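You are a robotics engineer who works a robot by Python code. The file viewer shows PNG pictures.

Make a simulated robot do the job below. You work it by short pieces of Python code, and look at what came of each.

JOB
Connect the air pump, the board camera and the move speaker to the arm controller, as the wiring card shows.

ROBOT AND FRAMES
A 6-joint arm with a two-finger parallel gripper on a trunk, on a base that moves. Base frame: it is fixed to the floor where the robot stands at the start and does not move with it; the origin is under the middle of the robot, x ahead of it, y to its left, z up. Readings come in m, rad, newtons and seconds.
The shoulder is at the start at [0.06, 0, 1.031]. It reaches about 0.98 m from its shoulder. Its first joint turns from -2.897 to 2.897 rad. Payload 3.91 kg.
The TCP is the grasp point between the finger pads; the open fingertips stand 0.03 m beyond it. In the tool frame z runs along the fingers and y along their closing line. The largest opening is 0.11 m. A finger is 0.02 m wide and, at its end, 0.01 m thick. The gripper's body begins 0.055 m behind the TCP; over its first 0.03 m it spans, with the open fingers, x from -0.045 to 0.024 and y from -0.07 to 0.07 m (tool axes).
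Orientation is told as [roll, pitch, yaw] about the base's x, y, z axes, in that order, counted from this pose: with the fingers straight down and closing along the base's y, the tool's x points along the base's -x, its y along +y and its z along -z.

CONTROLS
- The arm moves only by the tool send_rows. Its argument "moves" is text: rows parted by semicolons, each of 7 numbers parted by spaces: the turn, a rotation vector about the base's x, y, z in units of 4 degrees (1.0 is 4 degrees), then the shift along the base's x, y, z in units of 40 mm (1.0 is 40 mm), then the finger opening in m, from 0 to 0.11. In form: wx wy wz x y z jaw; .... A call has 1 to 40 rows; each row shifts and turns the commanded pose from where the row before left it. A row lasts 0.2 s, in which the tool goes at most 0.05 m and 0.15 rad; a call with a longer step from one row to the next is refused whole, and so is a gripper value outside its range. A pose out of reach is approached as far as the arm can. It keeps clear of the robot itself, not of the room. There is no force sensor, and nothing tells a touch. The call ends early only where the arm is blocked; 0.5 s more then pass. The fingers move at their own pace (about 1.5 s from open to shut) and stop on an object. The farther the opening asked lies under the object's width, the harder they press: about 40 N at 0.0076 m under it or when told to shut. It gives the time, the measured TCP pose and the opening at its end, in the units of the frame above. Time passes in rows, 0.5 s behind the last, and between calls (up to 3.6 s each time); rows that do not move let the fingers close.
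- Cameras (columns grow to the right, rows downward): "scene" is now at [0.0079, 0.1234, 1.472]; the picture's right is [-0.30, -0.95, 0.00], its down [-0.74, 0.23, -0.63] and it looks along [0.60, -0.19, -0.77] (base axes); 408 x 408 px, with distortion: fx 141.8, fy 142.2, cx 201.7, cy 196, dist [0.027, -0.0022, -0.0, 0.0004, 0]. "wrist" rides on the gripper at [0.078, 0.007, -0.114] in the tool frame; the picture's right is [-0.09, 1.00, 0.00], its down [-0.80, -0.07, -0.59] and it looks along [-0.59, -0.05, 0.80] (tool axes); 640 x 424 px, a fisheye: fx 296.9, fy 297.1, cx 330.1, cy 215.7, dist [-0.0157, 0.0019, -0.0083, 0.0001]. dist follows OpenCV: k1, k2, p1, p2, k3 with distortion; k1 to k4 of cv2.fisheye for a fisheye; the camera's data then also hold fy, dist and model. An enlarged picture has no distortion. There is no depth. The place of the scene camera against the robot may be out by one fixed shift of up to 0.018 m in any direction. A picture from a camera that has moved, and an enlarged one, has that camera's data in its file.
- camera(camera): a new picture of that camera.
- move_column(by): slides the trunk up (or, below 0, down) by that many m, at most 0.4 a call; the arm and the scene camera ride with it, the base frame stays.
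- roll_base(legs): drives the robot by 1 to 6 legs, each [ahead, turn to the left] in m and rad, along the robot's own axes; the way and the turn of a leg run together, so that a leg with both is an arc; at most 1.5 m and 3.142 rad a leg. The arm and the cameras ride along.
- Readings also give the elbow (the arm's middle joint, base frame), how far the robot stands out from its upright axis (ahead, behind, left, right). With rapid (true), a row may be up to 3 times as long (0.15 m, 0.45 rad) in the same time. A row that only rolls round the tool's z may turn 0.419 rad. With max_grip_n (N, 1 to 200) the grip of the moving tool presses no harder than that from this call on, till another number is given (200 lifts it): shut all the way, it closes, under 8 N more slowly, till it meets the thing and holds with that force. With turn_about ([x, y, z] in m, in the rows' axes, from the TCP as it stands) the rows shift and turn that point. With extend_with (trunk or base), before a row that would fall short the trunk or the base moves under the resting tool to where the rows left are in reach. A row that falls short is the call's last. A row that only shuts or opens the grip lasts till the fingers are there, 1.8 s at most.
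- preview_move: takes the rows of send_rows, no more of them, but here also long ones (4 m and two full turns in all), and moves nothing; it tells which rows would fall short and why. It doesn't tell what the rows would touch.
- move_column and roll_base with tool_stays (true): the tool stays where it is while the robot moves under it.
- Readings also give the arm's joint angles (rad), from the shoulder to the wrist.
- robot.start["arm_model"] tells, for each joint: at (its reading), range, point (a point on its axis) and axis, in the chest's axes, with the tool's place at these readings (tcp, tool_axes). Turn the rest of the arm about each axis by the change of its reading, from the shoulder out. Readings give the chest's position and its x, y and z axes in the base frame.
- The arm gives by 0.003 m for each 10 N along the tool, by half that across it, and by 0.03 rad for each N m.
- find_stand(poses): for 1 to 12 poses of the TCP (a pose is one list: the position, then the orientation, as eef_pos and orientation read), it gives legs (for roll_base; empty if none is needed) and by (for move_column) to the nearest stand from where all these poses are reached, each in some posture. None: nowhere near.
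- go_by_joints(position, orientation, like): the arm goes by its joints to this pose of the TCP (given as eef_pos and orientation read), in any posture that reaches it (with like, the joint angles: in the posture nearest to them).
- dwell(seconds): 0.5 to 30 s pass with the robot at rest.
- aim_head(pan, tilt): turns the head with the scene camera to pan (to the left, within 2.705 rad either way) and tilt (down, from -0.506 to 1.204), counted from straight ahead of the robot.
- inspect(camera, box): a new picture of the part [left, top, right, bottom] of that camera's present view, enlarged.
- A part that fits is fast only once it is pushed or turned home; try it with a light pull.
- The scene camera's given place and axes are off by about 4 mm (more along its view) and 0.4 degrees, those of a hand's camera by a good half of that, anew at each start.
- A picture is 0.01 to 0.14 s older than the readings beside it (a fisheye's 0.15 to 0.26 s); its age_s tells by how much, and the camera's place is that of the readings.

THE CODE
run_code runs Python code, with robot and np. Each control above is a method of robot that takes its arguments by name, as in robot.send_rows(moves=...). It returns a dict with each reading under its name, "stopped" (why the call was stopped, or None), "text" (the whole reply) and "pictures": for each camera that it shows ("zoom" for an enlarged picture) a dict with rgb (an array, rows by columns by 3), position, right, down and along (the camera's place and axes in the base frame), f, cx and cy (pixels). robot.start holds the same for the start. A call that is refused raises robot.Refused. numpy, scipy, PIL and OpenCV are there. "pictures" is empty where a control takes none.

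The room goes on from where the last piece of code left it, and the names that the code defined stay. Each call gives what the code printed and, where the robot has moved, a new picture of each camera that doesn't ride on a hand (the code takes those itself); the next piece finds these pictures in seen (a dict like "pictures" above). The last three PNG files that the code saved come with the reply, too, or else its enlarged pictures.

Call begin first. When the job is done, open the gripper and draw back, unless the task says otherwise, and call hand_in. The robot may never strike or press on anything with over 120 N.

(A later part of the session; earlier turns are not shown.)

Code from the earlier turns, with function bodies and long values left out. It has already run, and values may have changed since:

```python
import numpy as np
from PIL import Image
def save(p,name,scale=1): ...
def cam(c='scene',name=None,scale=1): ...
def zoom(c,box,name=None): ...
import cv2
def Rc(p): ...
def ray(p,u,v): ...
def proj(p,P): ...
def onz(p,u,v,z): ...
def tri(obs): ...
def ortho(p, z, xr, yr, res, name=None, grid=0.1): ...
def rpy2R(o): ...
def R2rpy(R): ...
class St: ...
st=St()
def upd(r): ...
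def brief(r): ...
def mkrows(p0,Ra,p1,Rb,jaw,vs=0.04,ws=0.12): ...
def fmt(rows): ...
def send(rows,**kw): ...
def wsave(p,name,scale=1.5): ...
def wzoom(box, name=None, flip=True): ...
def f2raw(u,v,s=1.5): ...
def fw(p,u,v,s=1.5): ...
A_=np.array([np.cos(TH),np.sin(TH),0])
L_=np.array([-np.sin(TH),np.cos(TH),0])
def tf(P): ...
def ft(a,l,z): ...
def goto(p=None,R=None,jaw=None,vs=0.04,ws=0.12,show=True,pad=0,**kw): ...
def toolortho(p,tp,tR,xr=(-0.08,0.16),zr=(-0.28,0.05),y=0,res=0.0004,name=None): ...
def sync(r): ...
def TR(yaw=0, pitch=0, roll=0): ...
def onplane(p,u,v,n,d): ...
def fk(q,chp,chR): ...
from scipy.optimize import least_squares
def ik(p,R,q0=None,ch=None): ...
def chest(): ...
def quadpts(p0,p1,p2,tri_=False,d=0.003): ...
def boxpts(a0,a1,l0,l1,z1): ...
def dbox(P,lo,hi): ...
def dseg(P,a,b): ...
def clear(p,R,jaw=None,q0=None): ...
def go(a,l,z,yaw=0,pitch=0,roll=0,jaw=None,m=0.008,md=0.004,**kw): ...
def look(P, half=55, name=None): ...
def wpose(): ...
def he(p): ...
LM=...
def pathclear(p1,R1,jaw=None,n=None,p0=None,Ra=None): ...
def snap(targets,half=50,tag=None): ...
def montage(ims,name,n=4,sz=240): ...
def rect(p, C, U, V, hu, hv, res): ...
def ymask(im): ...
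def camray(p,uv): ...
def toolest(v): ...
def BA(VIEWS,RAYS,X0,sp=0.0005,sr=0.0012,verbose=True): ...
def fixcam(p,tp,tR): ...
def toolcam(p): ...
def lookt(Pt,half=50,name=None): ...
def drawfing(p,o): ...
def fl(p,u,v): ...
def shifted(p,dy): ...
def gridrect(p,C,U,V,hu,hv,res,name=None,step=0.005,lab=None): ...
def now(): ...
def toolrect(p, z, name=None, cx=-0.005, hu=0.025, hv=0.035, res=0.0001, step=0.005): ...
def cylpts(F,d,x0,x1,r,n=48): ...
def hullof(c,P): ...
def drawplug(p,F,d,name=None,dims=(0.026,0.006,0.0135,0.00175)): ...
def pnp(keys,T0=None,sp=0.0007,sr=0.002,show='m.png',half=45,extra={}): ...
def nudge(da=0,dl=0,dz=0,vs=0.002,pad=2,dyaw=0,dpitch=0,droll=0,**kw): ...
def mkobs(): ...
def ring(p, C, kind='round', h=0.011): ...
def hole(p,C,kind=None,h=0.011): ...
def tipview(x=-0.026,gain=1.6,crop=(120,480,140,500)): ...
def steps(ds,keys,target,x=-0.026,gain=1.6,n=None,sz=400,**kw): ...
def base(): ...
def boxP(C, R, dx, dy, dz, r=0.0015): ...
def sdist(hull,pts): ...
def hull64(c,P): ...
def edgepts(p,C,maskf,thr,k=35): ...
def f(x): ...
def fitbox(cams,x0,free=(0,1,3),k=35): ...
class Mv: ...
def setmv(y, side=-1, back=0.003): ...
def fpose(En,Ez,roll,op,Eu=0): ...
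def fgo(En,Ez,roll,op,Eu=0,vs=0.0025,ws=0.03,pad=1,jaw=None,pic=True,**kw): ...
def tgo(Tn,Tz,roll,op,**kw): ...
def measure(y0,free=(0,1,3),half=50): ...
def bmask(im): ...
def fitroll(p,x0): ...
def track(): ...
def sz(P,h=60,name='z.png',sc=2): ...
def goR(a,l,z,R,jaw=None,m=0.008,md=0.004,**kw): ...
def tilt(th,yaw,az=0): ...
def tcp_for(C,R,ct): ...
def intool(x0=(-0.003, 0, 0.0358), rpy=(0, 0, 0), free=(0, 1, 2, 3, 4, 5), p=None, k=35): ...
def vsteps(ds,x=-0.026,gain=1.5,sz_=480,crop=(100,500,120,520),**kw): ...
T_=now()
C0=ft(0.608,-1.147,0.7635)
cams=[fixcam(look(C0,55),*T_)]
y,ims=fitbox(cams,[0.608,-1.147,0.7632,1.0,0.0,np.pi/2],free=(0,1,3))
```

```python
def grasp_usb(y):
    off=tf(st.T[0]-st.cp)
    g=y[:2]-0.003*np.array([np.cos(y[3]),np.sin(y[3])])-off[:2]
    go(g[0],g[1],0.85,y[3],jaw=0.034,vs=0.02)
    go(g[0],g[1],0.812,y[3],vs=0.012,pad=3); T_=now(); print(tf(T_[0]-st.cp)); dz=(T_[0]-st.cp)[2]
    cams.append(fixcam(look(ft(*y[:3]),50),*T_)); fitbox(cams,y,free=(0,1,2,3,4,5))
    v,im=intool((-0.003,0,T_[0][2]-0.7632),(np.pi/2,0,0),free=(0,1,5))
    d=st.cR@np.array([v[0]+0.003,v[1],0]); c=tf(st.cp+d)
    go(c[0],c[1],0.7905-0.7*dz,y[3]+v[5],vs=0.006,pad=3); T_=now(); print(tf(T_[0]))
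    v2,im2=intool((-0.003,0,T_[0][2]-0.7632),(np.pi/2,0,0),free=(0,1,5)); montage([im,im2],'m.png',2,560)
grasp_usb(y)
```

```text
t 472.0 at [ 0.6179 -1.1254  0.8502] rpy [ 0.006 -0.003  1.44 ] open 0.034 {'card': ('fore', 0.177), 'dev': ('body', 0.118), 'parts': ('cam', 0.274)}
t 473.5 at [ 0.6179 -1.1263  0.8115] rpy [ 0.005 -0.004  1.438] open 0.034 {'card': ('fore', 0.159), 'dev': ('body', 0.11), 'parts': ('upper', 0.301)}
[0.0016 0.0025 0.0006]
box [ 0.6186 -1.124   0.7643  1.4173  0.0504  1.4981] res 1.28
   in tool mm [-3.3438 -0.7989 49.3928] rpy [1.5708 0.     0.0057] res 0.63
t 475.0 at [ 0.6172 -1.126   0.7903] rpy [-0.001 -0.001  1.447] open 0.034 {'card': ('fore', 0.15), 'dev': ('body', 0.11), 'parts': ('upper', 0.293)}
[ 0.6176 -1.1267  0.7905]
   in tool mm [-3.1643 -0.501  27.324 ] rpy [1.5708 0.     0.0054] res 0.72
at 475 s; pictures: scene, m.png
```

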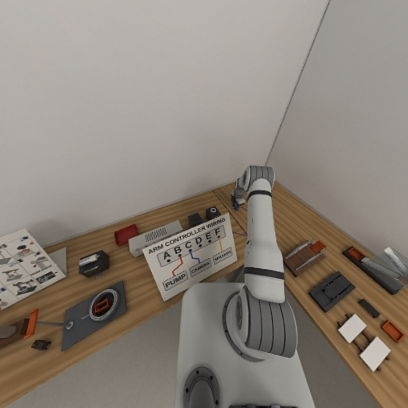

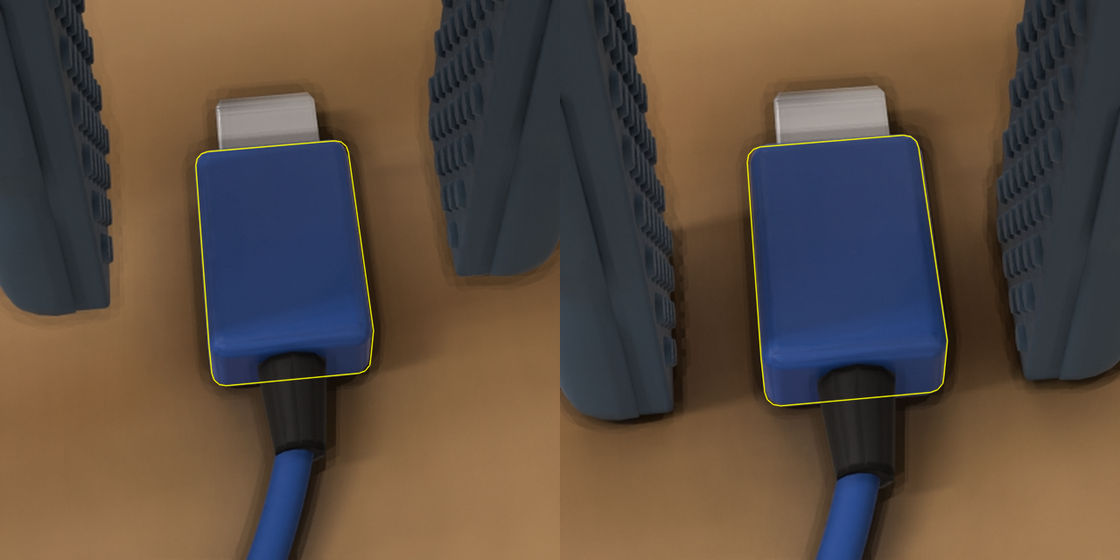

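```python
goto(jaw=0.0,max_grip_n=50); goto(pad=3)
c=tf(st.cp); go(c[0],c[1],0.86,1.44,vs=0.015)
v3,im=intool((-0.003,0,0.0273),(np.pi/2,0,0),free=(0,1,5)); tipT=np.array([v3[0]-0.0233,v3[1],0.0273])
go(0.532,-1.04,0.865,0.8,vs=0.015,ws=0.1)
go(0.532,-0.87,0.865,0.8,vs=0.015,pad=1); now(); wsave(st.raw,'w.png')
go(0.532,-0.72,0.86,0.8,vs=0.015,pad=1); now(); wsave(st.raw,'w2.png')
```

```text
t 475.8 pos [0.3134, -1.2455, 0.79] rpy [-0.001, -0.001, 1.192] open 0.017 q [0.155, 1.183, 0.0, 1.25, 0.002, 0.707, -2.059] stopped None
t 476.7 pos [0.3134, -1.2455, 0.79] rpy [-0.001, -0.001, 1.192] open 0.0167 q [0.155, 1.183, 0.0, 1.25, 0.002, 0.707, -2.059] stopped None
t 478.2 at [ 0.6178 -1.126   0.8615] rpy [ 0.005 -0.001  1.44 ] open 0.0167 {'card': ('fore', 0.15), 'dev': ('body', 0.11), 'parts': ('upper', 0.293)}
   in tool mm [-3.4598 -0.1506 27.3   ] rpy [1.5708 0.     0.0113] res 0.57
t 480.4 at [ 0.5347 -1.037   0.8648] rpy [0.001 0.002 0.8  ] open 0.0167 {'card': ('body', 0.085), 'dev': ('body', 0.065), 'parts': ('cam', 0.229)}
t 483.2 at [ 0.5376 -0.8678  0.8651] rpy [0.    0.002 0.802] open 0.0167 {'card': ('cam', 0.008), 'dev': ('fing', 0.021), 'parts': ('cam', 0.229)}
Traceback (most recent call last):
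  File "code102", line 7, in <module>
    go(0.532,-0.72,0.86,0.8,vs=0.015,pad=1); now(); wsave(st.raw,'w2.png')
    ~~^^^^^^^^^^^^^^^^^^^^^^^^^^^^^^^^^^^^^
  File "code20", line 15, in go
    if w['card'][1]<m or w['parts'][1]<m or w['dev'][1]<md or 'ik' in w: raise RuntimeError('clearance %s'%w)
                                                                         ^^^^^^^^^^^^^^^^^^^^^^^^^^^^^^^^^^^^
RuntimeError: clearance {'card': ('cam', 0.007), 'dev': ('fing', 0.021), 'parts': ('cam', 0.298)}
at 483 s; pictures: scene, w.png
```

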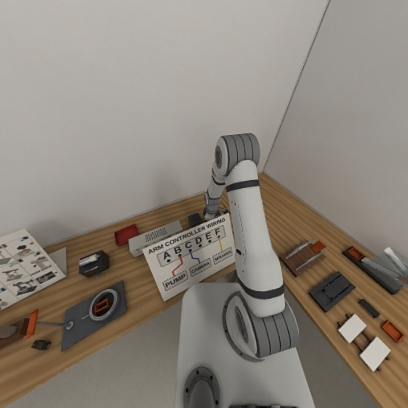

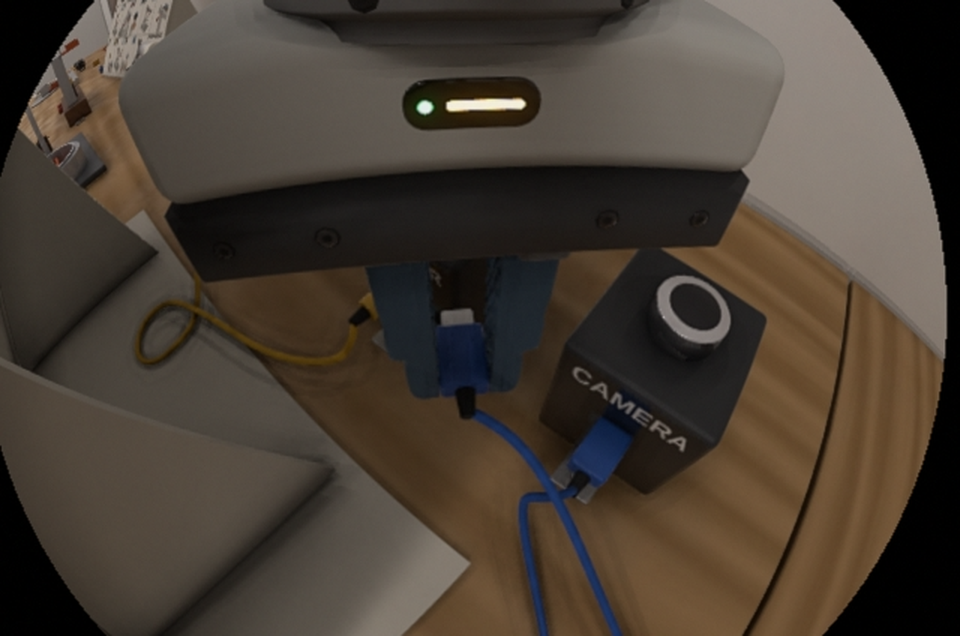

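```python
go(0.534,-0.86,0.85,0.95,vs=0.01,ws=0.08,m=0.006)
go(0.534,-0.72,0.85,0.95,vs=0.015,pad=1); now(); wsave(st.raw,'w.png')
go(0.534,-0.61,0.85,0.95,vs=0.012,pad=1); now(); wsave(st.raw,'w2.png')
```

```text
t 484.2 at [ 0.5375 -0.8567  0.8497] rpy [0.003 0.004 0.944] open 0.017 {'card': ('cam', 0.008), 'dev': ('fing', 0.027), 'parts': ('cam', 0.298)}
t 486.5 at [ 0.5369 -0.7169  0.8511] rpy [0.002 0.003 0.952] open 0.017 {'card': ('body', 0.021), 'dev': ('fing', 0.019), 'parts': ('cam', 0.303)}
t 489.0 at [ 0.5369 -0.6088  0.8518] rpy [0.002 0.001 0.952] open 0.017 {'card': ('body', 0.022), 'dev': ('fing', 0.018), 'parts': ('body', 0.246)}
at 489 s; pictures: scene, w.png, w2.png
```

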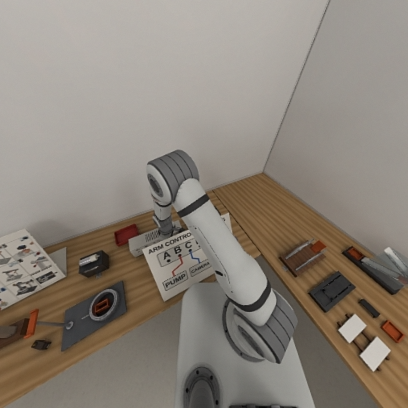

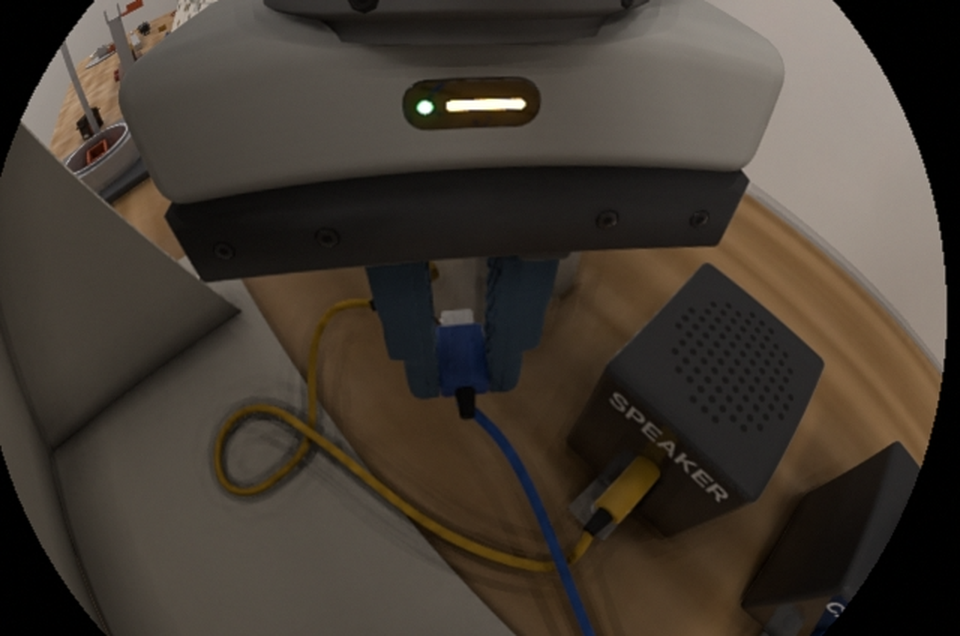

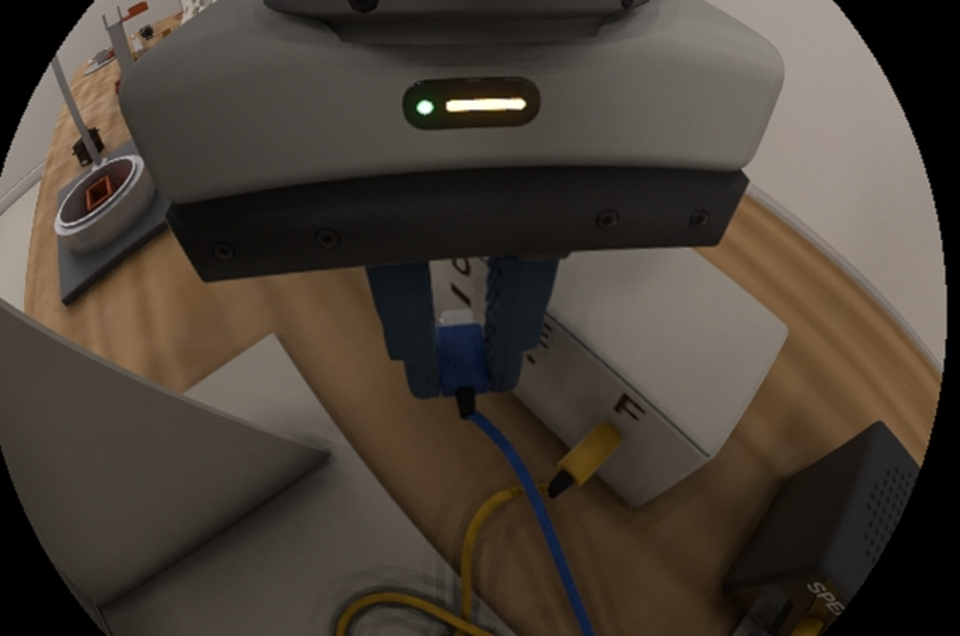

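```python
go(0.533,-0.526,0.835,0.9,vs=0.012)
go(0.533,-0.526,0.8305,0.004,vs=0.01,ws=0.08,pad=3,m=0.007)
T_=now(); wsave(st.raw,'w.png'); print(tf(T_[0]-st.cp))
Tv=pnp('ABCDE',T_,sp=0.002,show='m.png'); print('tip-socket',tf(Tv[0]+Tv[1]@tipT-LM['C'])*1000)
Image.fromarray(tipview(-0.026,1.2,(0,640,0,640))).save('z.png')
```

```text
t 491.0 at [ 0.5352 -0.5226  0.8356] rpy [-0.001  0.004  0.904] open 0.017 {'card': ('body', 0.02), 'dev': ('fing', 0.018), 'parts': ('body', 0.17)}
t 494.1 at [ 0.5361 -0.525   0.8305] rpy [0.006 0.003 0.009] open 0.0167 {'card': ('cam', 0.01), 'dev': ('fing', 0.019), 'parts': ('body', 0.163)}
[0.0027 0.0011 0.0006]
pnp ['A', 'B', 'C', 'E'] corr [-0.1363 -0.5647 -0.256 ] [ 0.8484 -0.1976 -1.4628] res 0.49 tool [ 0.5356 -0.5255  0.8308] [0.0055 0.0021 0.0075]
tip-socket [-6.4971 -1.2588 -0.1691]
at 494 s; pictures: scene, w.png, m.png, z.png
```

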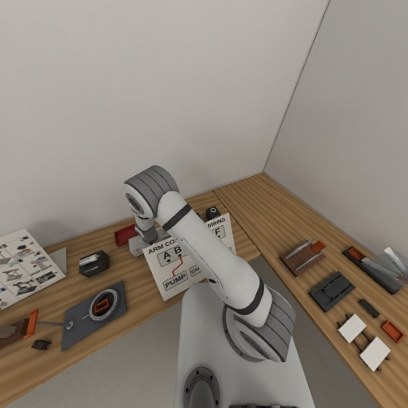

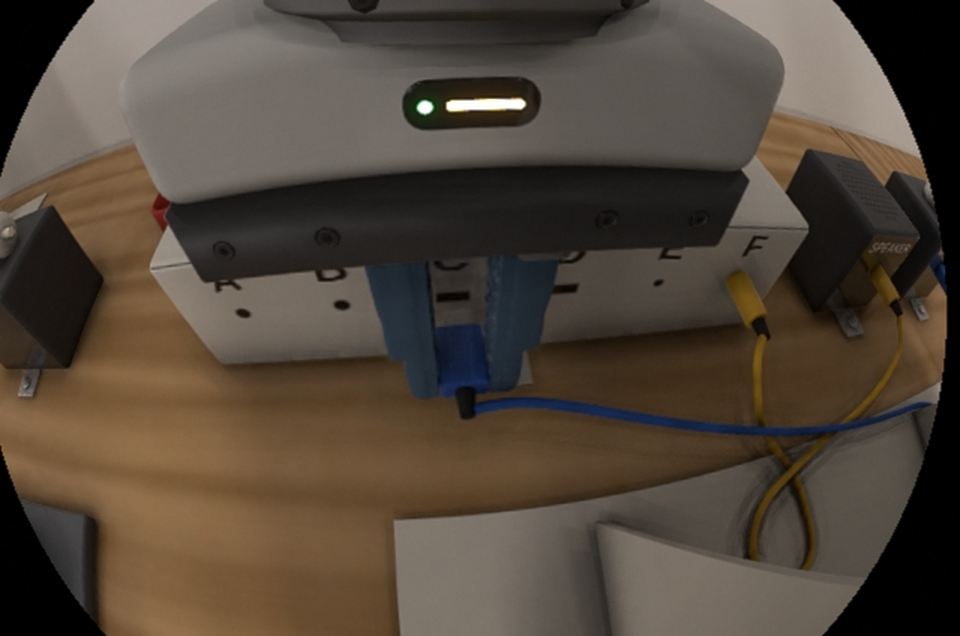

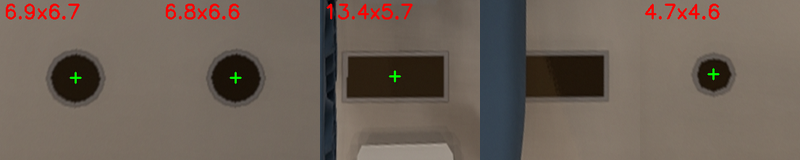

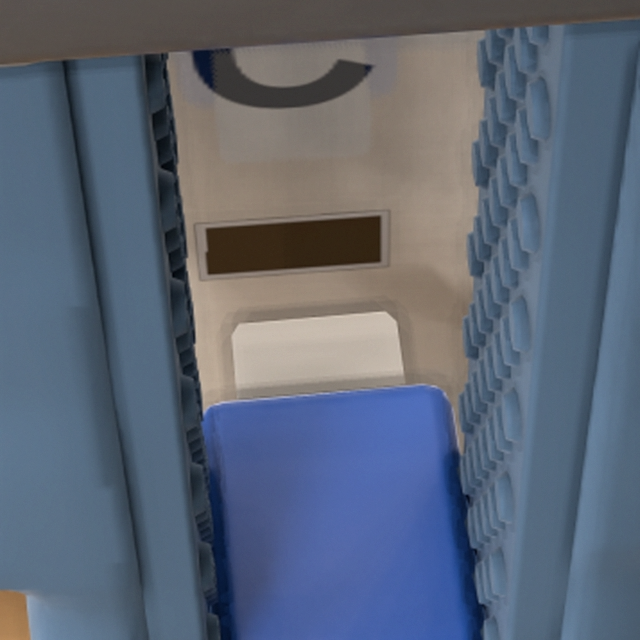

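```python
nudge(0,0,0,droll=-0.004,dyaw=-0.003,pad=0)
vsteps([(3,1.2,-0.6),(3,0,0)],gain=1.2)
Tv=pnp('ABE',sp=0.002,show=None); print('tip-socket',tf(Tv[0]+Tv[1]@tipT-LM['C'])*1000)
```

```text
t 494.9 cmd [ 0.533  -0.526   0.8305] read-cmd [3.2924 1.3106 0.5   ] rpy [-0.003  0.     0.004] open 0.0167
t 495.8 cmd [ 0.536  -0.5248  0.8299] read-cmd [2.4552 2.1211 0.5   ] rpy [-0.003  0.     0.004] open 0.0167
      act-cmd [2.0088 1.782  0.7382] rpy [-0.0024 -0.0002  0.0036]
t 496.7 cmd [ 0.539  -0.5248  0.8299] read-cmd [2.3536 0.9132 1.5   ] rpy [-0.003  0.     0.004] open 0.0167
      act-cmd [2.0675 1.3094 1.5021] rpy [-0.0025 -0.0008  0.0041]
pnp ['A', 'B', 'E'] corr [-0.2005  0.0117 -1.1971] [0.0702 0.022  0.02  ] res 0.22 tool [ 0.5409 -0.5235  0.8302] [-0.0025 -0.0008  0.0042]
tip-socket [-1.1541  0.4681 -0.6995]
at 497 s; pictures: scene, m.png
```

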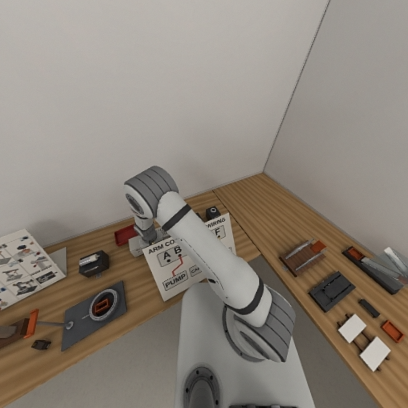

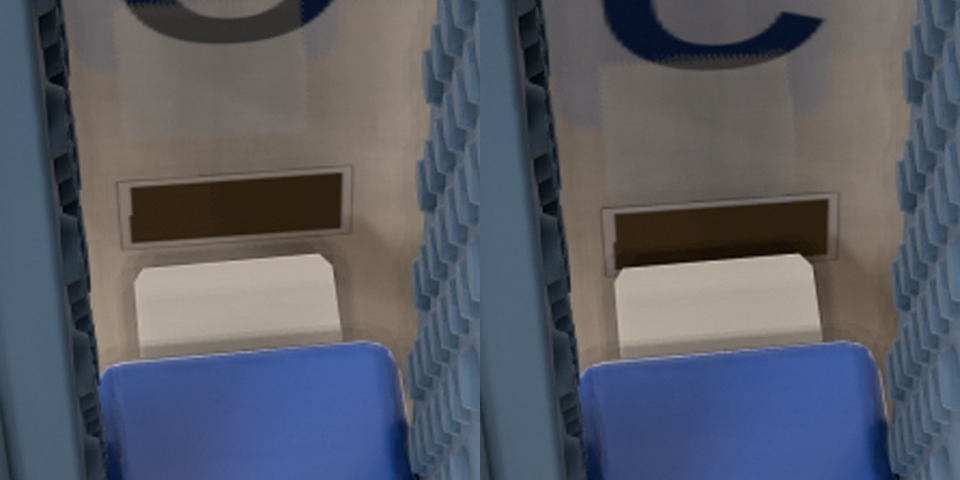

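```python
vsteps([(1.5,-0.9,-0.4),(2,0,0),(2.5,0,0)],gain=1.2)
```

```text
t 497.4 cmd [ 0.5405 -0.5257  0.8295] read-cmd [1.7076 1.3124 0.7   ] rpy [-0.003  0.     0.004] open 0.0167
      act-cmd [1.3891 2.0199 0.9455] rpy [-0.0022  0.0002  0.005 ]
t 498.1 cmd [ 0.5425 -0.5257  0.8295] read-cmd [1.4283 1.4509 0.3   ] rpy [-0.003  0.002  0.004] open 0.0167
      act-cmd [1.3829 2.2037 0.4241] rpy [-0.0029  0.002   0.004 ]
t 499.0 cmd [ 0.545  -0.5257  0.8295] read-cmd [1.0571 2.0059 0.3   ] rpy [-0.003  0.002  0.004] open 0.0166
      act-cmd [0.8286 1.8807 0.5187] rpy [-0.0041  0.0026  0.0034]
at 499 s; pictures: scene, m.png
```

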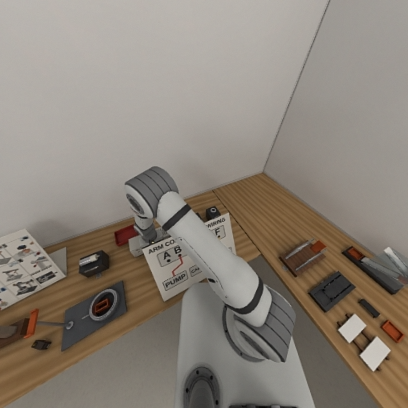

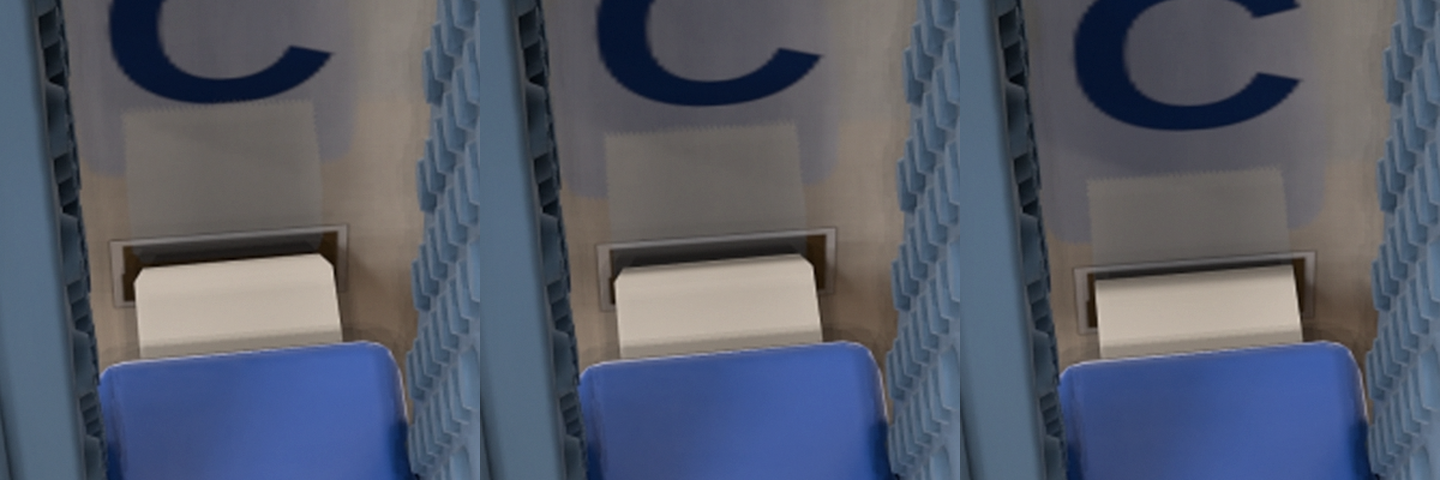

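```python
vsteps([(4,0,-0.2),(3,0,0),(2,0,0),(1.5,0,0)],x=-0.02,sz_=390,gain=1.2)
```

```text
t 500.1 cmd [ 0.549  -0.5257  0.8293] read-cmd [-0.9277  1.8078 -0.4   ] rpy [-0.005  0.006  0.003] open 0.0166
      act-cmd [-0.7174  1.9076  0.6431] rpy [-0.0048  0.0065  0.0039]
t 501.0 cmd [ 0.552  -0.5257  0.8293] read-cmd [-1.2605  1.883   0.4   ] rpy [-0.005  0.008  0.003] open 0.0166
      act-cmd [-1.1428  2.4144  0.4004] rpy [-0.0046  0.008   0.0043]
t 501.7 cmd [ 0.554  -0.5257  0.8293] read-cmd [-2.4359  1.8913  0.7   ] rpy [-0.003  0.008  0.003] open 0.0166
      act-cmd [-1.6526  2.2072  1.019 ] rpy [-0.0036  0.0078  0.0036]
t 502.4 cmd [ 0.5555 -0.5257  0.8293] read-cmd [-2.9724  2.5558  1.3   ] rpy [-0.003  0.008  0.003] open 0.0166
      act-cmd [-2.4417  1.973   0.2932] rpy [-0.0037  0.0088  0.0035]
at 502 s; pictures: scene, m.png
```

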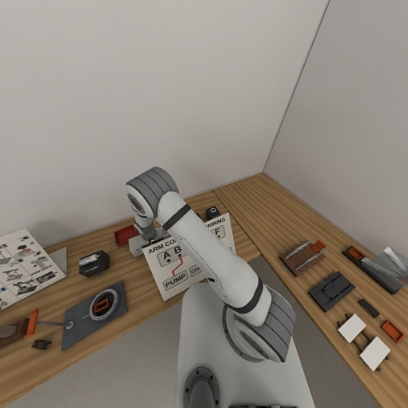

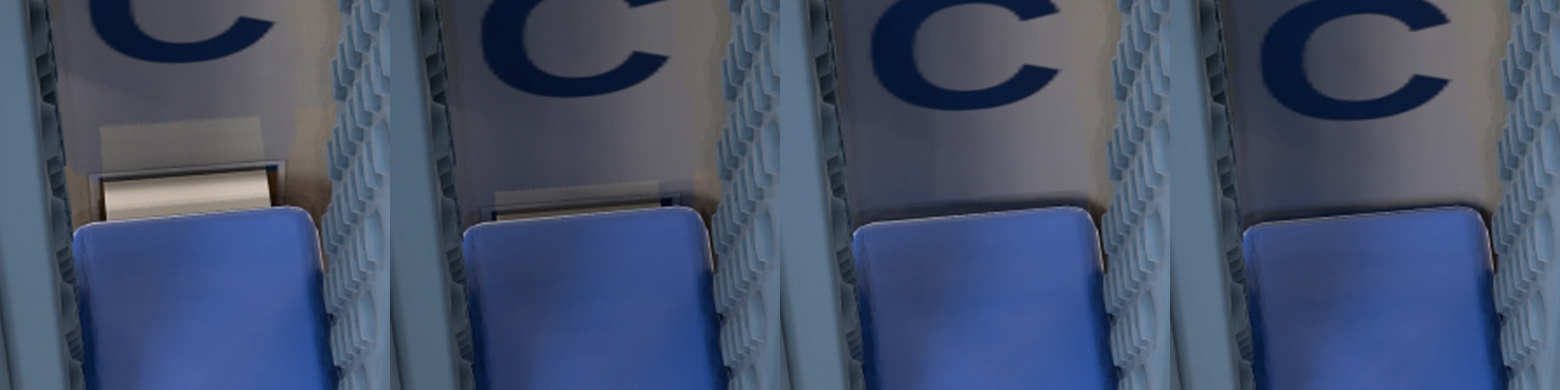

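```python
vsteps([(1.5,0,0),(1.0,0,0),(-6,0,0),(-2,0,0)],x=-0.02,sz_=390,gain=1.2)
```

```text
t 503.1 cmd [ 0.557  -0.5257  0.8293] read-cmd [-4.3756  2.581   1.3   ] rpy [-0.004  0.014  0.   ] open 0.0166
      act-cmd [-4.8128  1.9392  0.8573] rpy [-0.0045  0.0134  0.0016]
t 503.8 cmd [ 0.558  -0.5257  0.8293] read-cmd [-5.2788  2.6063  1.3   ] rpy [-0.004  0.014  0.   ] open 0.0166
      act-cmd [-5.8229  1.9214  0.8169] rpy [-0.0047  0.0138  0.0016]
t 504.9 cmd [ 0.552  -0.5257  0.8293] read-cmd [0.5276 2.5558 1.2   ] rpy [-0.002  0.005  0.003] open 0.0166
      act-cmd [0.7423 2.2824 1.3283] rpy [-0.0029  0.0052  0.0033]
t 505.6 cmd [ 0.55   -0.5257  0.8293] read-cmd [2.4309 2.5306 1.1   ] rpy [-0.006  0.     0.002] open 0.0166
      act-cmd [2.2615 2.5404 1.1926] rpy [-0.0037  0.0005  0.0028]
at 506 s; pictures: scene, m.png
```

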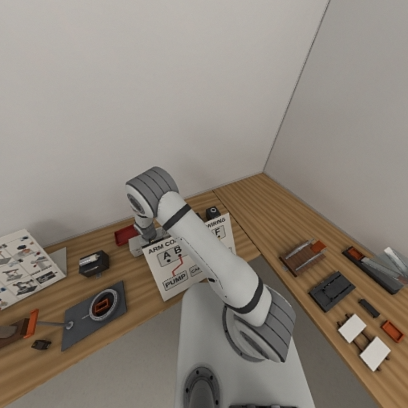

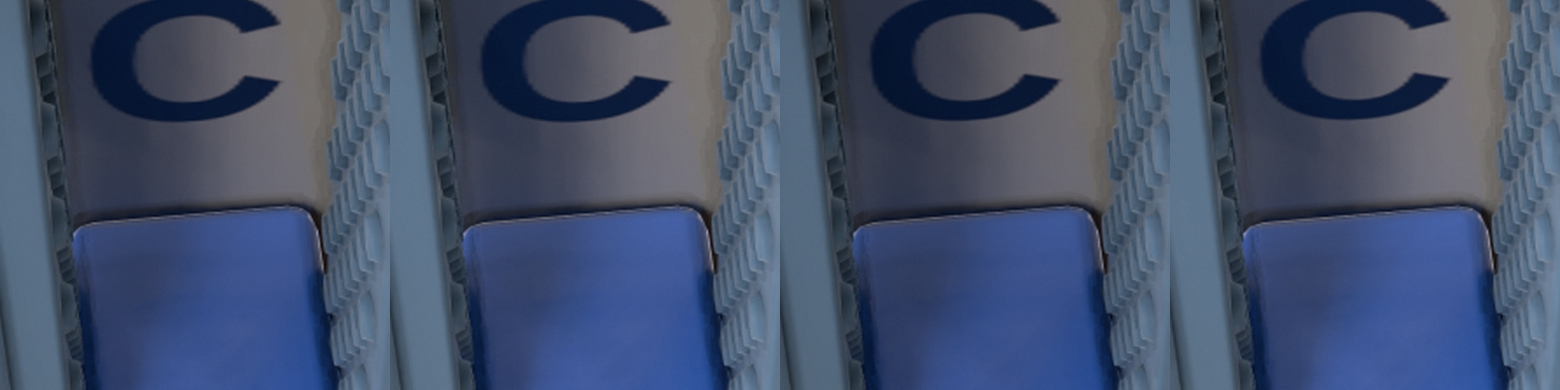

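```python
vsteps([(-2,0,0)],x=-0.02,sz_=390,gain=1.2)
nudge(2.3); goto(jaw=0.032,pad=1)
go(0.546,-0.5257,0.852,0.003,vs=0.008,pad=1,m=0.006,md=0.001)
now(); wsave(st.raw,'w.png')
go(0.544,-0.42,0.852,0.003,vs=0.015,m=0.006,md=0.002)
go(0.53,-0.40,1.08,0.0,vs=0.025)
go(0.54,-0.75,1.15,0.0,vs=0.03,jaw=0.08,pad=2)
now(); wsave(st.raw,'w2.png')
```

```text
t 506.3 cmd [ 0.548  -0.5257  0.8293] read-cmd [4.2121 2.5769 1.    ] rpy [-0.001 -0.006  0.002] open 0.0166
      act-cmd [4.6593 2.0583 0.025 ] rpy [-0.0018 -0.0056  0.002 ]
t 507.2 cmd [ 0.5503 -0.5257  0.8293] read-cmd [2.0341 2.5054 1.1   ] rpy [-0.002  0.     0.003] open 0.0166
t 508.2 pos [0.4026, -0.6456, 0.8301] rpy [-0.002, 0.0, -0.252] open 0.0312 q [-0.906, 0.897, 0.0, 1.819, -0.007, 0.426, 0.454] stopped None
t 509.2 at [ 0.5485 -0.5235  0.8526] rpy [-0.002  0.     0.003] open 0.0312 {'card': ('cam', 0.013), 'dev': ('fing', 0.008), 'parts': ('body', 0.167)}
t 511.4 at [ 0.5458 -0.4162  0.8521] rpy [-0.002  0.     0.003] open 0.0312 {'card': ('cam', 0.012), 'dev': ('fing', 0.012), 'parts': ('fing', 0.096)}
t 513.9 at [ 0.5313 -0.3973  1.0813] rpy [-0.002 -0.001  0.002] open 0.0312 {'card': ('cam', 0.05), 'dev': ('fing', 0.014), 'parts': ('fing', 0.096)}
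t 516.8 at [ 0.5408 -0.7481  1.151 ] rpy [ 0.    -0.001  0.002] open 0.0804 {'card': ('fing', 0.074), 'dev': ('fing', 0.18), 'parts': ('fing', 0.226)}
at 517 s; pictures: scene, m.png, w.png, w2.png
```

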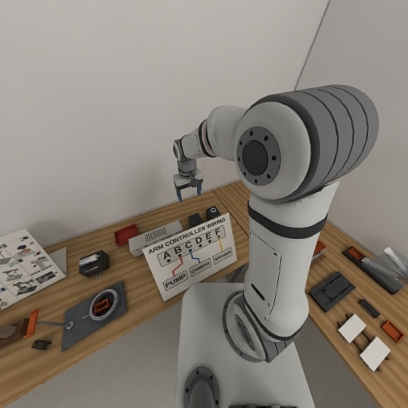

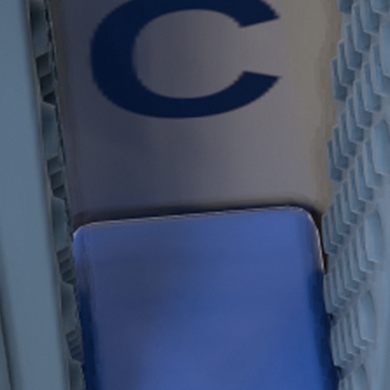

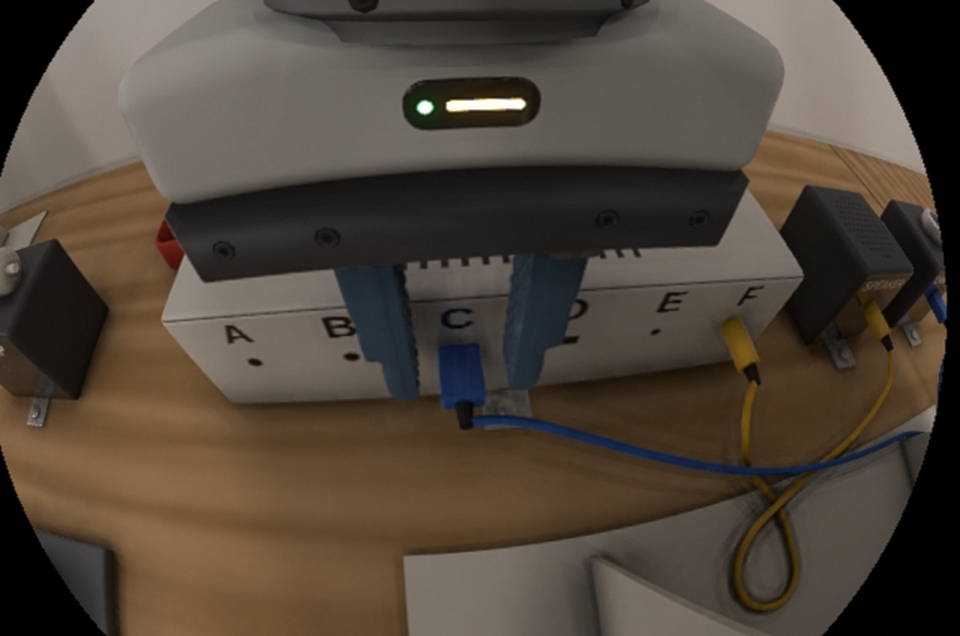

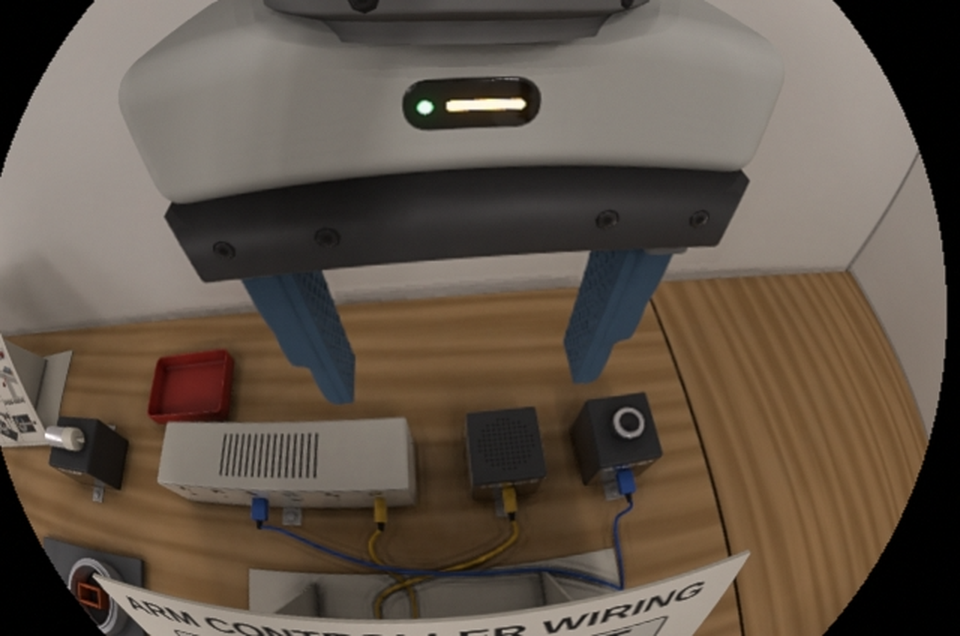

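```python
go(0.42,-0.92,1.32,-0.45,vs=0.04)
r=sync(robot.roll_base(legs=[[-0.06,0]])); a0,l0,h0=base()
r=sync(robot.roll_base(legs=[[0,np.pi/2-h0],[1.0,0]])); print(r['stopped'],base()); a0,l0,h0=base()
r=sync(robot.roll_base(legs=[[0.58-l0,0],[0,-h0]])); print(r['stopped'],base()); a0,l0,h0=base()
r=sync(robot.roll_base(legs=[[0.11-a0,0]])); print(r['stopped'],base(),tf(st.p),r['trunk travel left (down, up)'])
go(0.67,0.70,1.0,-np.pi/2,jaw=0.08,pad=3)
T_=now(); wsave(st.raw,'w.png'); V3=fixcam(st.raw,*st.T)
gridrect(V3,ft(0.68,0.68,0.766),-L_,A_,0.15,0.12,0.0004,'g.png',step=0.02);
```

```text
t 518.6 at [ 0.4219 -0.9167  1.319 ] rpy [ 0.003  0.001 -0.447] open 0.0804 {'card': ('fing', 0.119), 'dev': ('fing', 0.267), 'parts': ('upper', 0.353)}
None (np.float64(-0.034820837101607806), np.float64(0.30404853116491665), 1.5630000000000002)
None (np.float64(-0.026227283977087654), np.float64(0.5961622091135811), 0.024999999999999994)
None (np.float64(0.10917253147628941), np.float64(0.6000416388643863), 0.016000000000000014) [0.5494 0.6089 1.3198] [-0.561, 0.049]
t 543.3 at [0.6722 0.699  1.0011] rpy [-0.002 -0.004 -1.561] open 0.0804 {'card': ('upper', 1.07), 'dev': ('fing', 0.805), 'parts': ('body', 0.275)}
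at 543 s; pictures: scene, w.png, g.png
```

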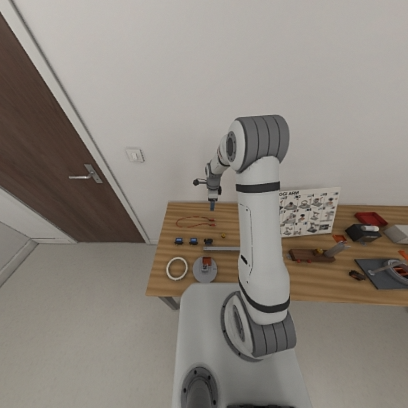

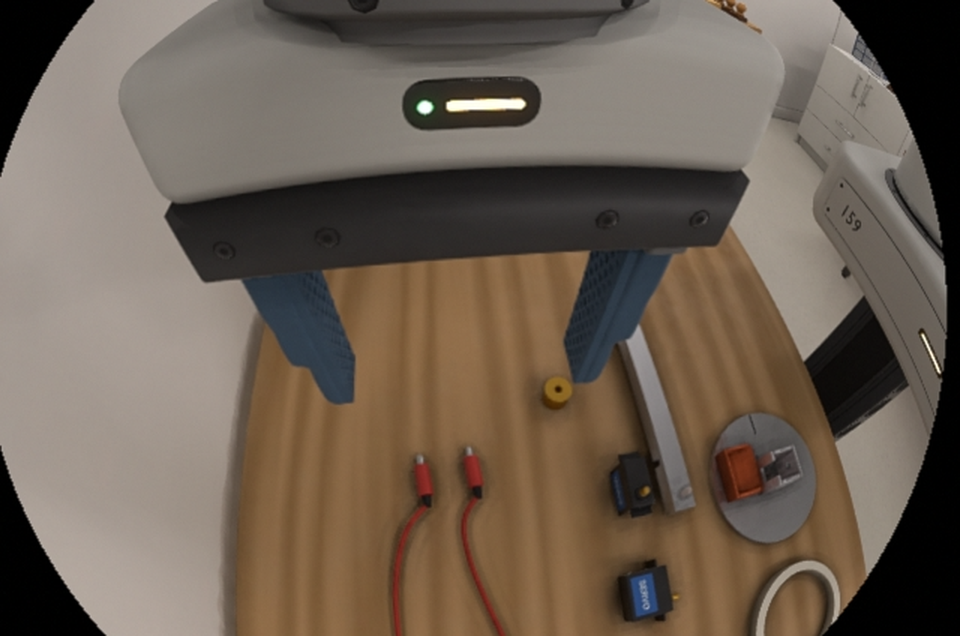

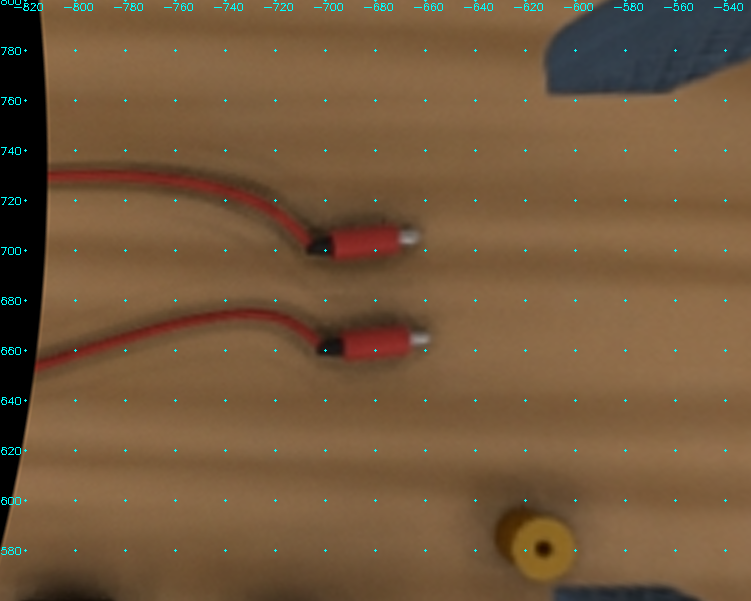

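```python
def rmask(im):
    f=cv2.GaussianBlur(im,(0,0),0.8).astype(float); return (f[...,0]-2*f[...,1]+f[...,2])/(f.sum(2)+1)
def cylP(C,d,Ln,r,fil=0.001):
    return np.vstack([cylpts(C,d,-Ln/2+fil,Ln/2-fil,r),cylpts(C,d,-Ln/2,Ln/2,r-fil*0.7)])
def fitcyl(cams,x0,free=(0,1,3),k=35):
    # a,l,z,yaw,pitch,len,rad
    E=[edgepts(p,ft(*x0[:3]),rmask,0.12,k) for p in cams]; free=list(free); sc=np.array([0.05 if i in(3,4) else 0.001 for i in free]); n=len(free)
    def mk(x): y=np.array(x0,float); y[free]+=x[:n]*sc; return y
    def pts(y): return cylP(ft(*y[:3]),ft(np.cos(y[3])*np.cos(y[4]),np.sin(y[3])*np.cos(y[4]),-np.sin(y[4])),y[5],y[6])
    def cc(x,i): c=dict(cams[i]); c['position']=c['position']+x[n+3*i:n+3+3*i]*0.001; return c
    f=lambda x:np.concatenate([sdist(hull64(cc(x,i),pts(mk(x))),e)+0.5 for i,e in enumerate(E)]+[x[n:]*10])
    s=least_squares(f,np.zeros(n+3*len(cams)),loss='soft_l1'); y=mk(s.x); ims=[]
    for i,p in enumerate(cams):
        im=p['rgb'].copy(); cv2.polylines(im,[np.int32(hull64(cc(s.x,i),pts(y))*16)],True,(255,255,0),1,cv2.LINE_AA,4); ims.append(im[::-1,::-1])
    print('cyl',y,'res',np.median(np.abs(s.fun)).round(2),s.x[n:]); return y,ims
C0=ft(0.663,0.68,0.765); cams=[]
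for yw in (0.3,-0.6,-1.5):
    go(0.663,0.683,0.85,yw,pad=3,jaw=0.06); cams.append(fixcam(look(C0,50),*now()))
y,ims=fitcyl(cams,[0.663,0.68,0.765,-1.5,0,0.026,0.0062],free=(0,1,2,3,4,5,6)); montage(ims,'m.png',3,500)
```

```text
t 547.8 at [0.6644 0.6816 0.8488] rpy [-0.001  0.003  0.298] open 0.0604 {'card': ('upper', 1.069), 'dev': ('body', 0.764), 'parts': ('body', 0.227)}
t 550.1 at [0.6653 0.6826 0.8505] rpy [-0.004 -0.002 -0.597] open 0.0604 {'card': ('upper', 1.069), 'dev': ('body', 0.764), 'parts': ('body', 0.227)}
t 552.4 at [0.6625 0.6821 0.8497] rpy [-0.006 -0.001 -1.494] open 0.0604 {'card': ('upper', 1.069), 'dev': ('body', 0.767), 'parts': ('body', 0.232)}
cyl [ 0.6641  0.6792  0.7668 -1.4676 -0.0092  0.0262  0.0062] res 0.35 [ 1.8295 -0.1782  0.4589 -0.1263  0.0403 -0.1212 -0.022   0.0575 -0.021 ]
at 552 s; pictures: scene, m.png
```

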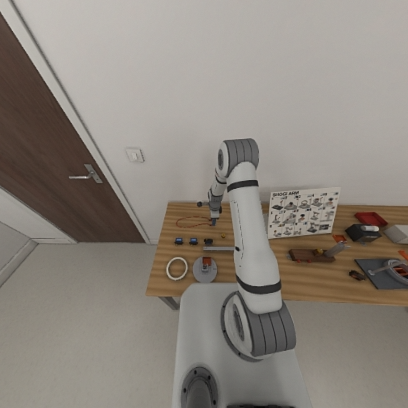

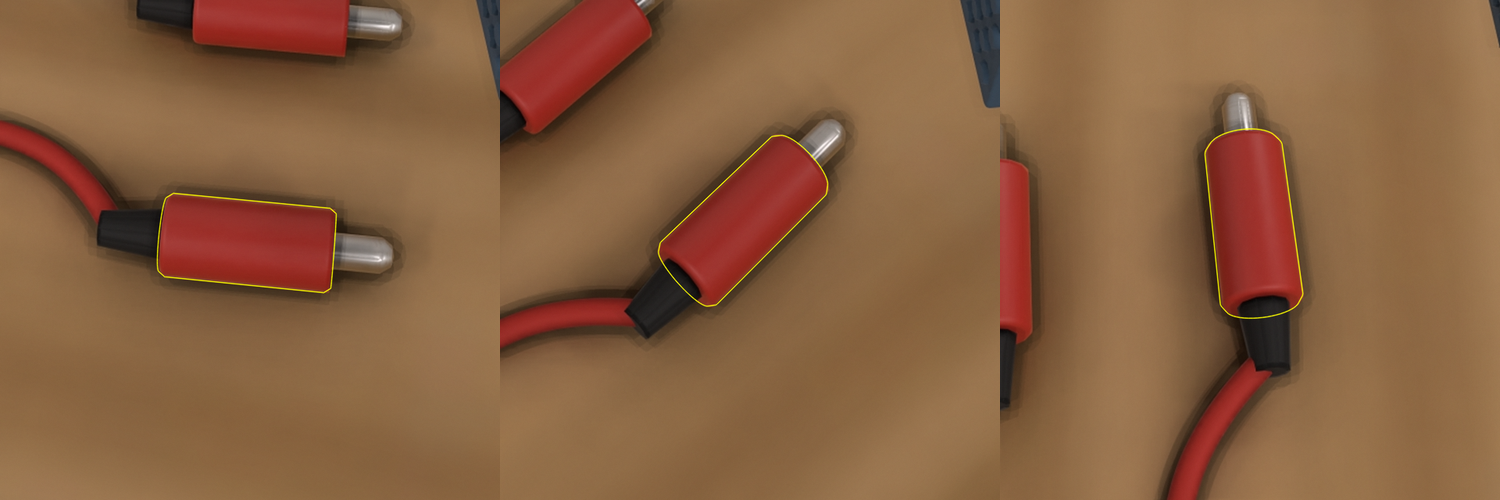

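```python
def cyl_intool(zt,p=None):
    p=p or lookt([-0.003,0,zt],50); c=toolcam(p); e=edgepts(c,np.array([-0.003,0,zt]),rmask,0.12,35)
    def pts(x): return cylP(np.array([-0.003+x[0]*.001,x[1]*.001,zt]),np.array([-np.cos(x[2]*.05),np.sin(x[2]*.05),0]),0.026,0.0062)
    s=least_squares(lambda x:sdist(hull64(c,pts(x)),e)+0.5,np.zeros(3),loss='soft_l1')
    im=p['rgb'].copy(); cv2.polylines(im,[np.int32(hull64(c,pts(s.x))*16)],True,(255,255,0),1,cv2.LINE_AA,4)
    v=np.array([-0.003+s.x[0]*.001,s.x[1]*.001,s.x[2]*.05]); print('   cyl in tool',v*[1000,1000,1],'res %.2f'%np.median(np.abs(s.fun))); return v,im[::-1,::-1]
def grasp_cyl(y,m=0.004):
    off=tf(st.T[0]-st.cp)
    g=y[:2]-0.003*np.array([np.cos(y[3]),np.sin(y[3])])-off[:2]
    go(g[0],g[1],0.845,y[3],jaw=0.03,vs=0.02,m=m)
    go(g[0],g[1],0.814,y[3],vs=0.012,pad=3,m=m); T_=now(); print(tf(T_[0]-st.cp)); dz=(T_[0]-st.cp)[2]
    v,im=cyl_intool(T_[0][2]-0.765)
    d=st.cR@np.array([v[0]+0.003,v[1],0]); c=tf(st.cp+d)
    go(c[0],c[1],0.7918-0.7*dz,y[3]+v[2],vs=0.006,pad=3,m=m); T_=now(); print(tf(T_[0]))
    v2,im2=cyl_intool(T_[0][2]-0.765); montage([im,im2],'m.png',2,560); return T_[0][2]-0.765
zt=grasp_cyl(y)
```

```text
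t 553.2 at [0.6635 0.6818 0.8452] rpy [-0.008  0.    -1.469] open 0.0303 {'card': ('upper', 1.069), 'dev': ('body', 0.794), 'parts': ('wrist', 0.25)}
t 554.5 at [0.6629 0.6822 0.8152] rpy [-0.008  0.    -1.469] open 0.0303 {'card': ('upper', 1.069), 'dev': ('body', 0.794), 'parts': ('wrist', 0.249)}
[ 0.001  -0.0012  0.0011]
   cyl in tool [-3.4857  0.6006 -0.0004] res 1.22
t 556.0 at [0.6638 0.68   0.792 ] rpy [-0.008  0.    -1.469] open 0.0303 {'card': ('upper', 1.069), 'dev': ('wrist', 0.792), 'parts': ('wrist', 0.248)}
[0.6644 0.6805 0.7921]
   cyl in tool [-2.0702 -0.8077  0.0037] res 0.58
at 556 s; pictures: scene, m.png
```

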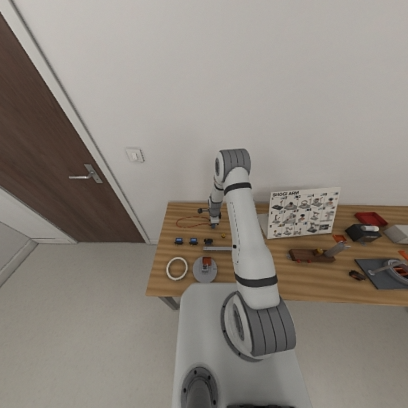

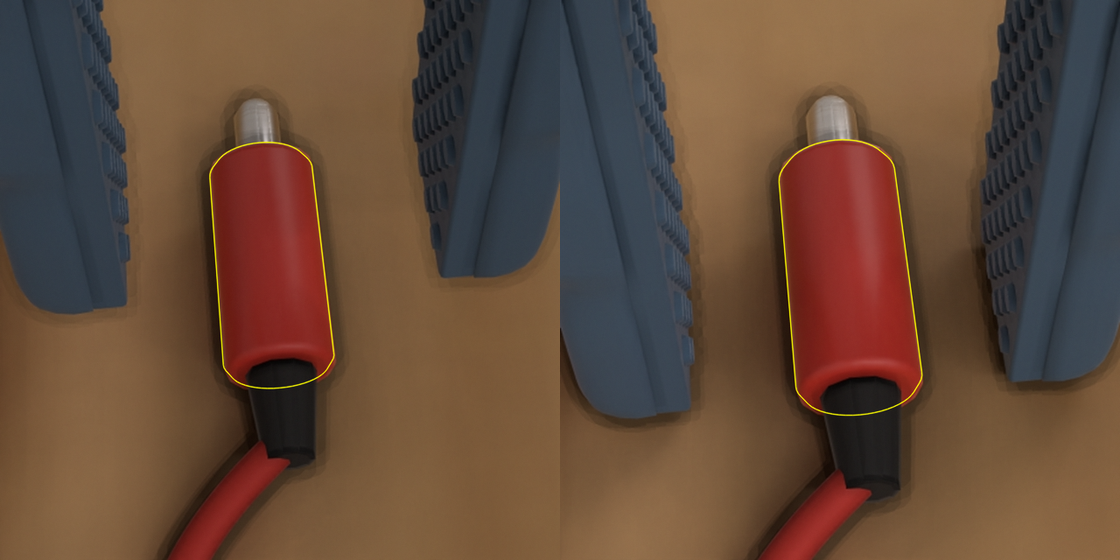

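```python
goto(st.cp+st.cR@np.array([0.0009,-0.0007,0.0003]),pad=1)
goto(jaw=0.0,max_grip_n=50); goto(pad=3)
c=tf(st.cp); go(c[0],c[1],0.84,-1.47,vs=0.012)
vr,im=cyl_intool(0.0268); Image.fromarray(im).save('z.png')
go(0.68,0.76,1.05,-1.5,vs=0.02)
r=sync(robot.move_column(by=0.045))
go(0.69,0.70,1.33,-1.5,vs=0.02,pad=2)
z1=sz(ft(0.70,0.72,1.0),70,'z1.png',1.5)
goR(0.68,0.68,1.48,tilt(0.2,-1.4),vs=0.012,ws=0.08,pad=6)
z2=sz(ft(0.70,0.72,1.05),85,'z2.png',1.5)
```

```text
t 556.5 pos [0.8128, 0.4916, 0.7906] rpy [-0.008, 0.0, -1.724] open 0.0303 q [-0.141, 0.953, 0.0, 1.874, -0.002, 0.319, 1.63] stopped None
t 557.5 pos [0.8131, 0.4916, 0.7907] rpy [-0.008, 0.0, -1.724] open 0.0106 q [-0.141, 0.953, 0.0, 1.874, -0.002, 0.319, 1.63] stopped None
t 558.4 pos [0.813, 0.4916, 0.7907] rpy [-0.008, 0.0, -1.724] open 0.0106 q [-0.141, 0.953, 0.0, 1.874, 0.0, 0.319, 1.63] stopped None
t 559.8 at [0.6637 0.6829 0.8408] rpy [-0.008  0.    -1.469] open 0.0106 {'card': ('upper', 1.069), 'dev': ('wrist', 0.793), 'parts': ('wrist', 0.249)}
   cyl in tool [-2.9768 -0.2032 -0.0004] res 1.29
t 562.7 at [0.6803 0.7592 1.0508] rpy [ 0.    -0.003 -1.496] open 0.0106 {'card': ('upper', 1.069), 'dev': ('body', 0.795), 'parts': ('wrist', 0.251)}
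t 567.4 at [0.6901 0.7007 1.3305] rpy [-0.001 -0.001 -1.506] open 0.0106 {'card': ('upper', 1.076), 'dev': ('upper', 0.848), 'parts': ('body', 0.355)}
2.93 times; it has an f, cx and cy of its own (408, 408, 3) 416.1 185.9 192.4
t 573.5 at [0.6804 0.6805 1.4798] q [-0.143, 0.211, 0.0, 1.143, -0.024, 1.59, 1.564] {'card': ('upper', 1.076), 'dev': ('upper', 0.848), 'parts': ('fing', 0.405)}
2.42 times; it has an f, cx and cy of its own (408, 408, 3) 343.5 189.2 208.6
at 574 s; pictures: scene, z.png, z1.png, z2.png
```

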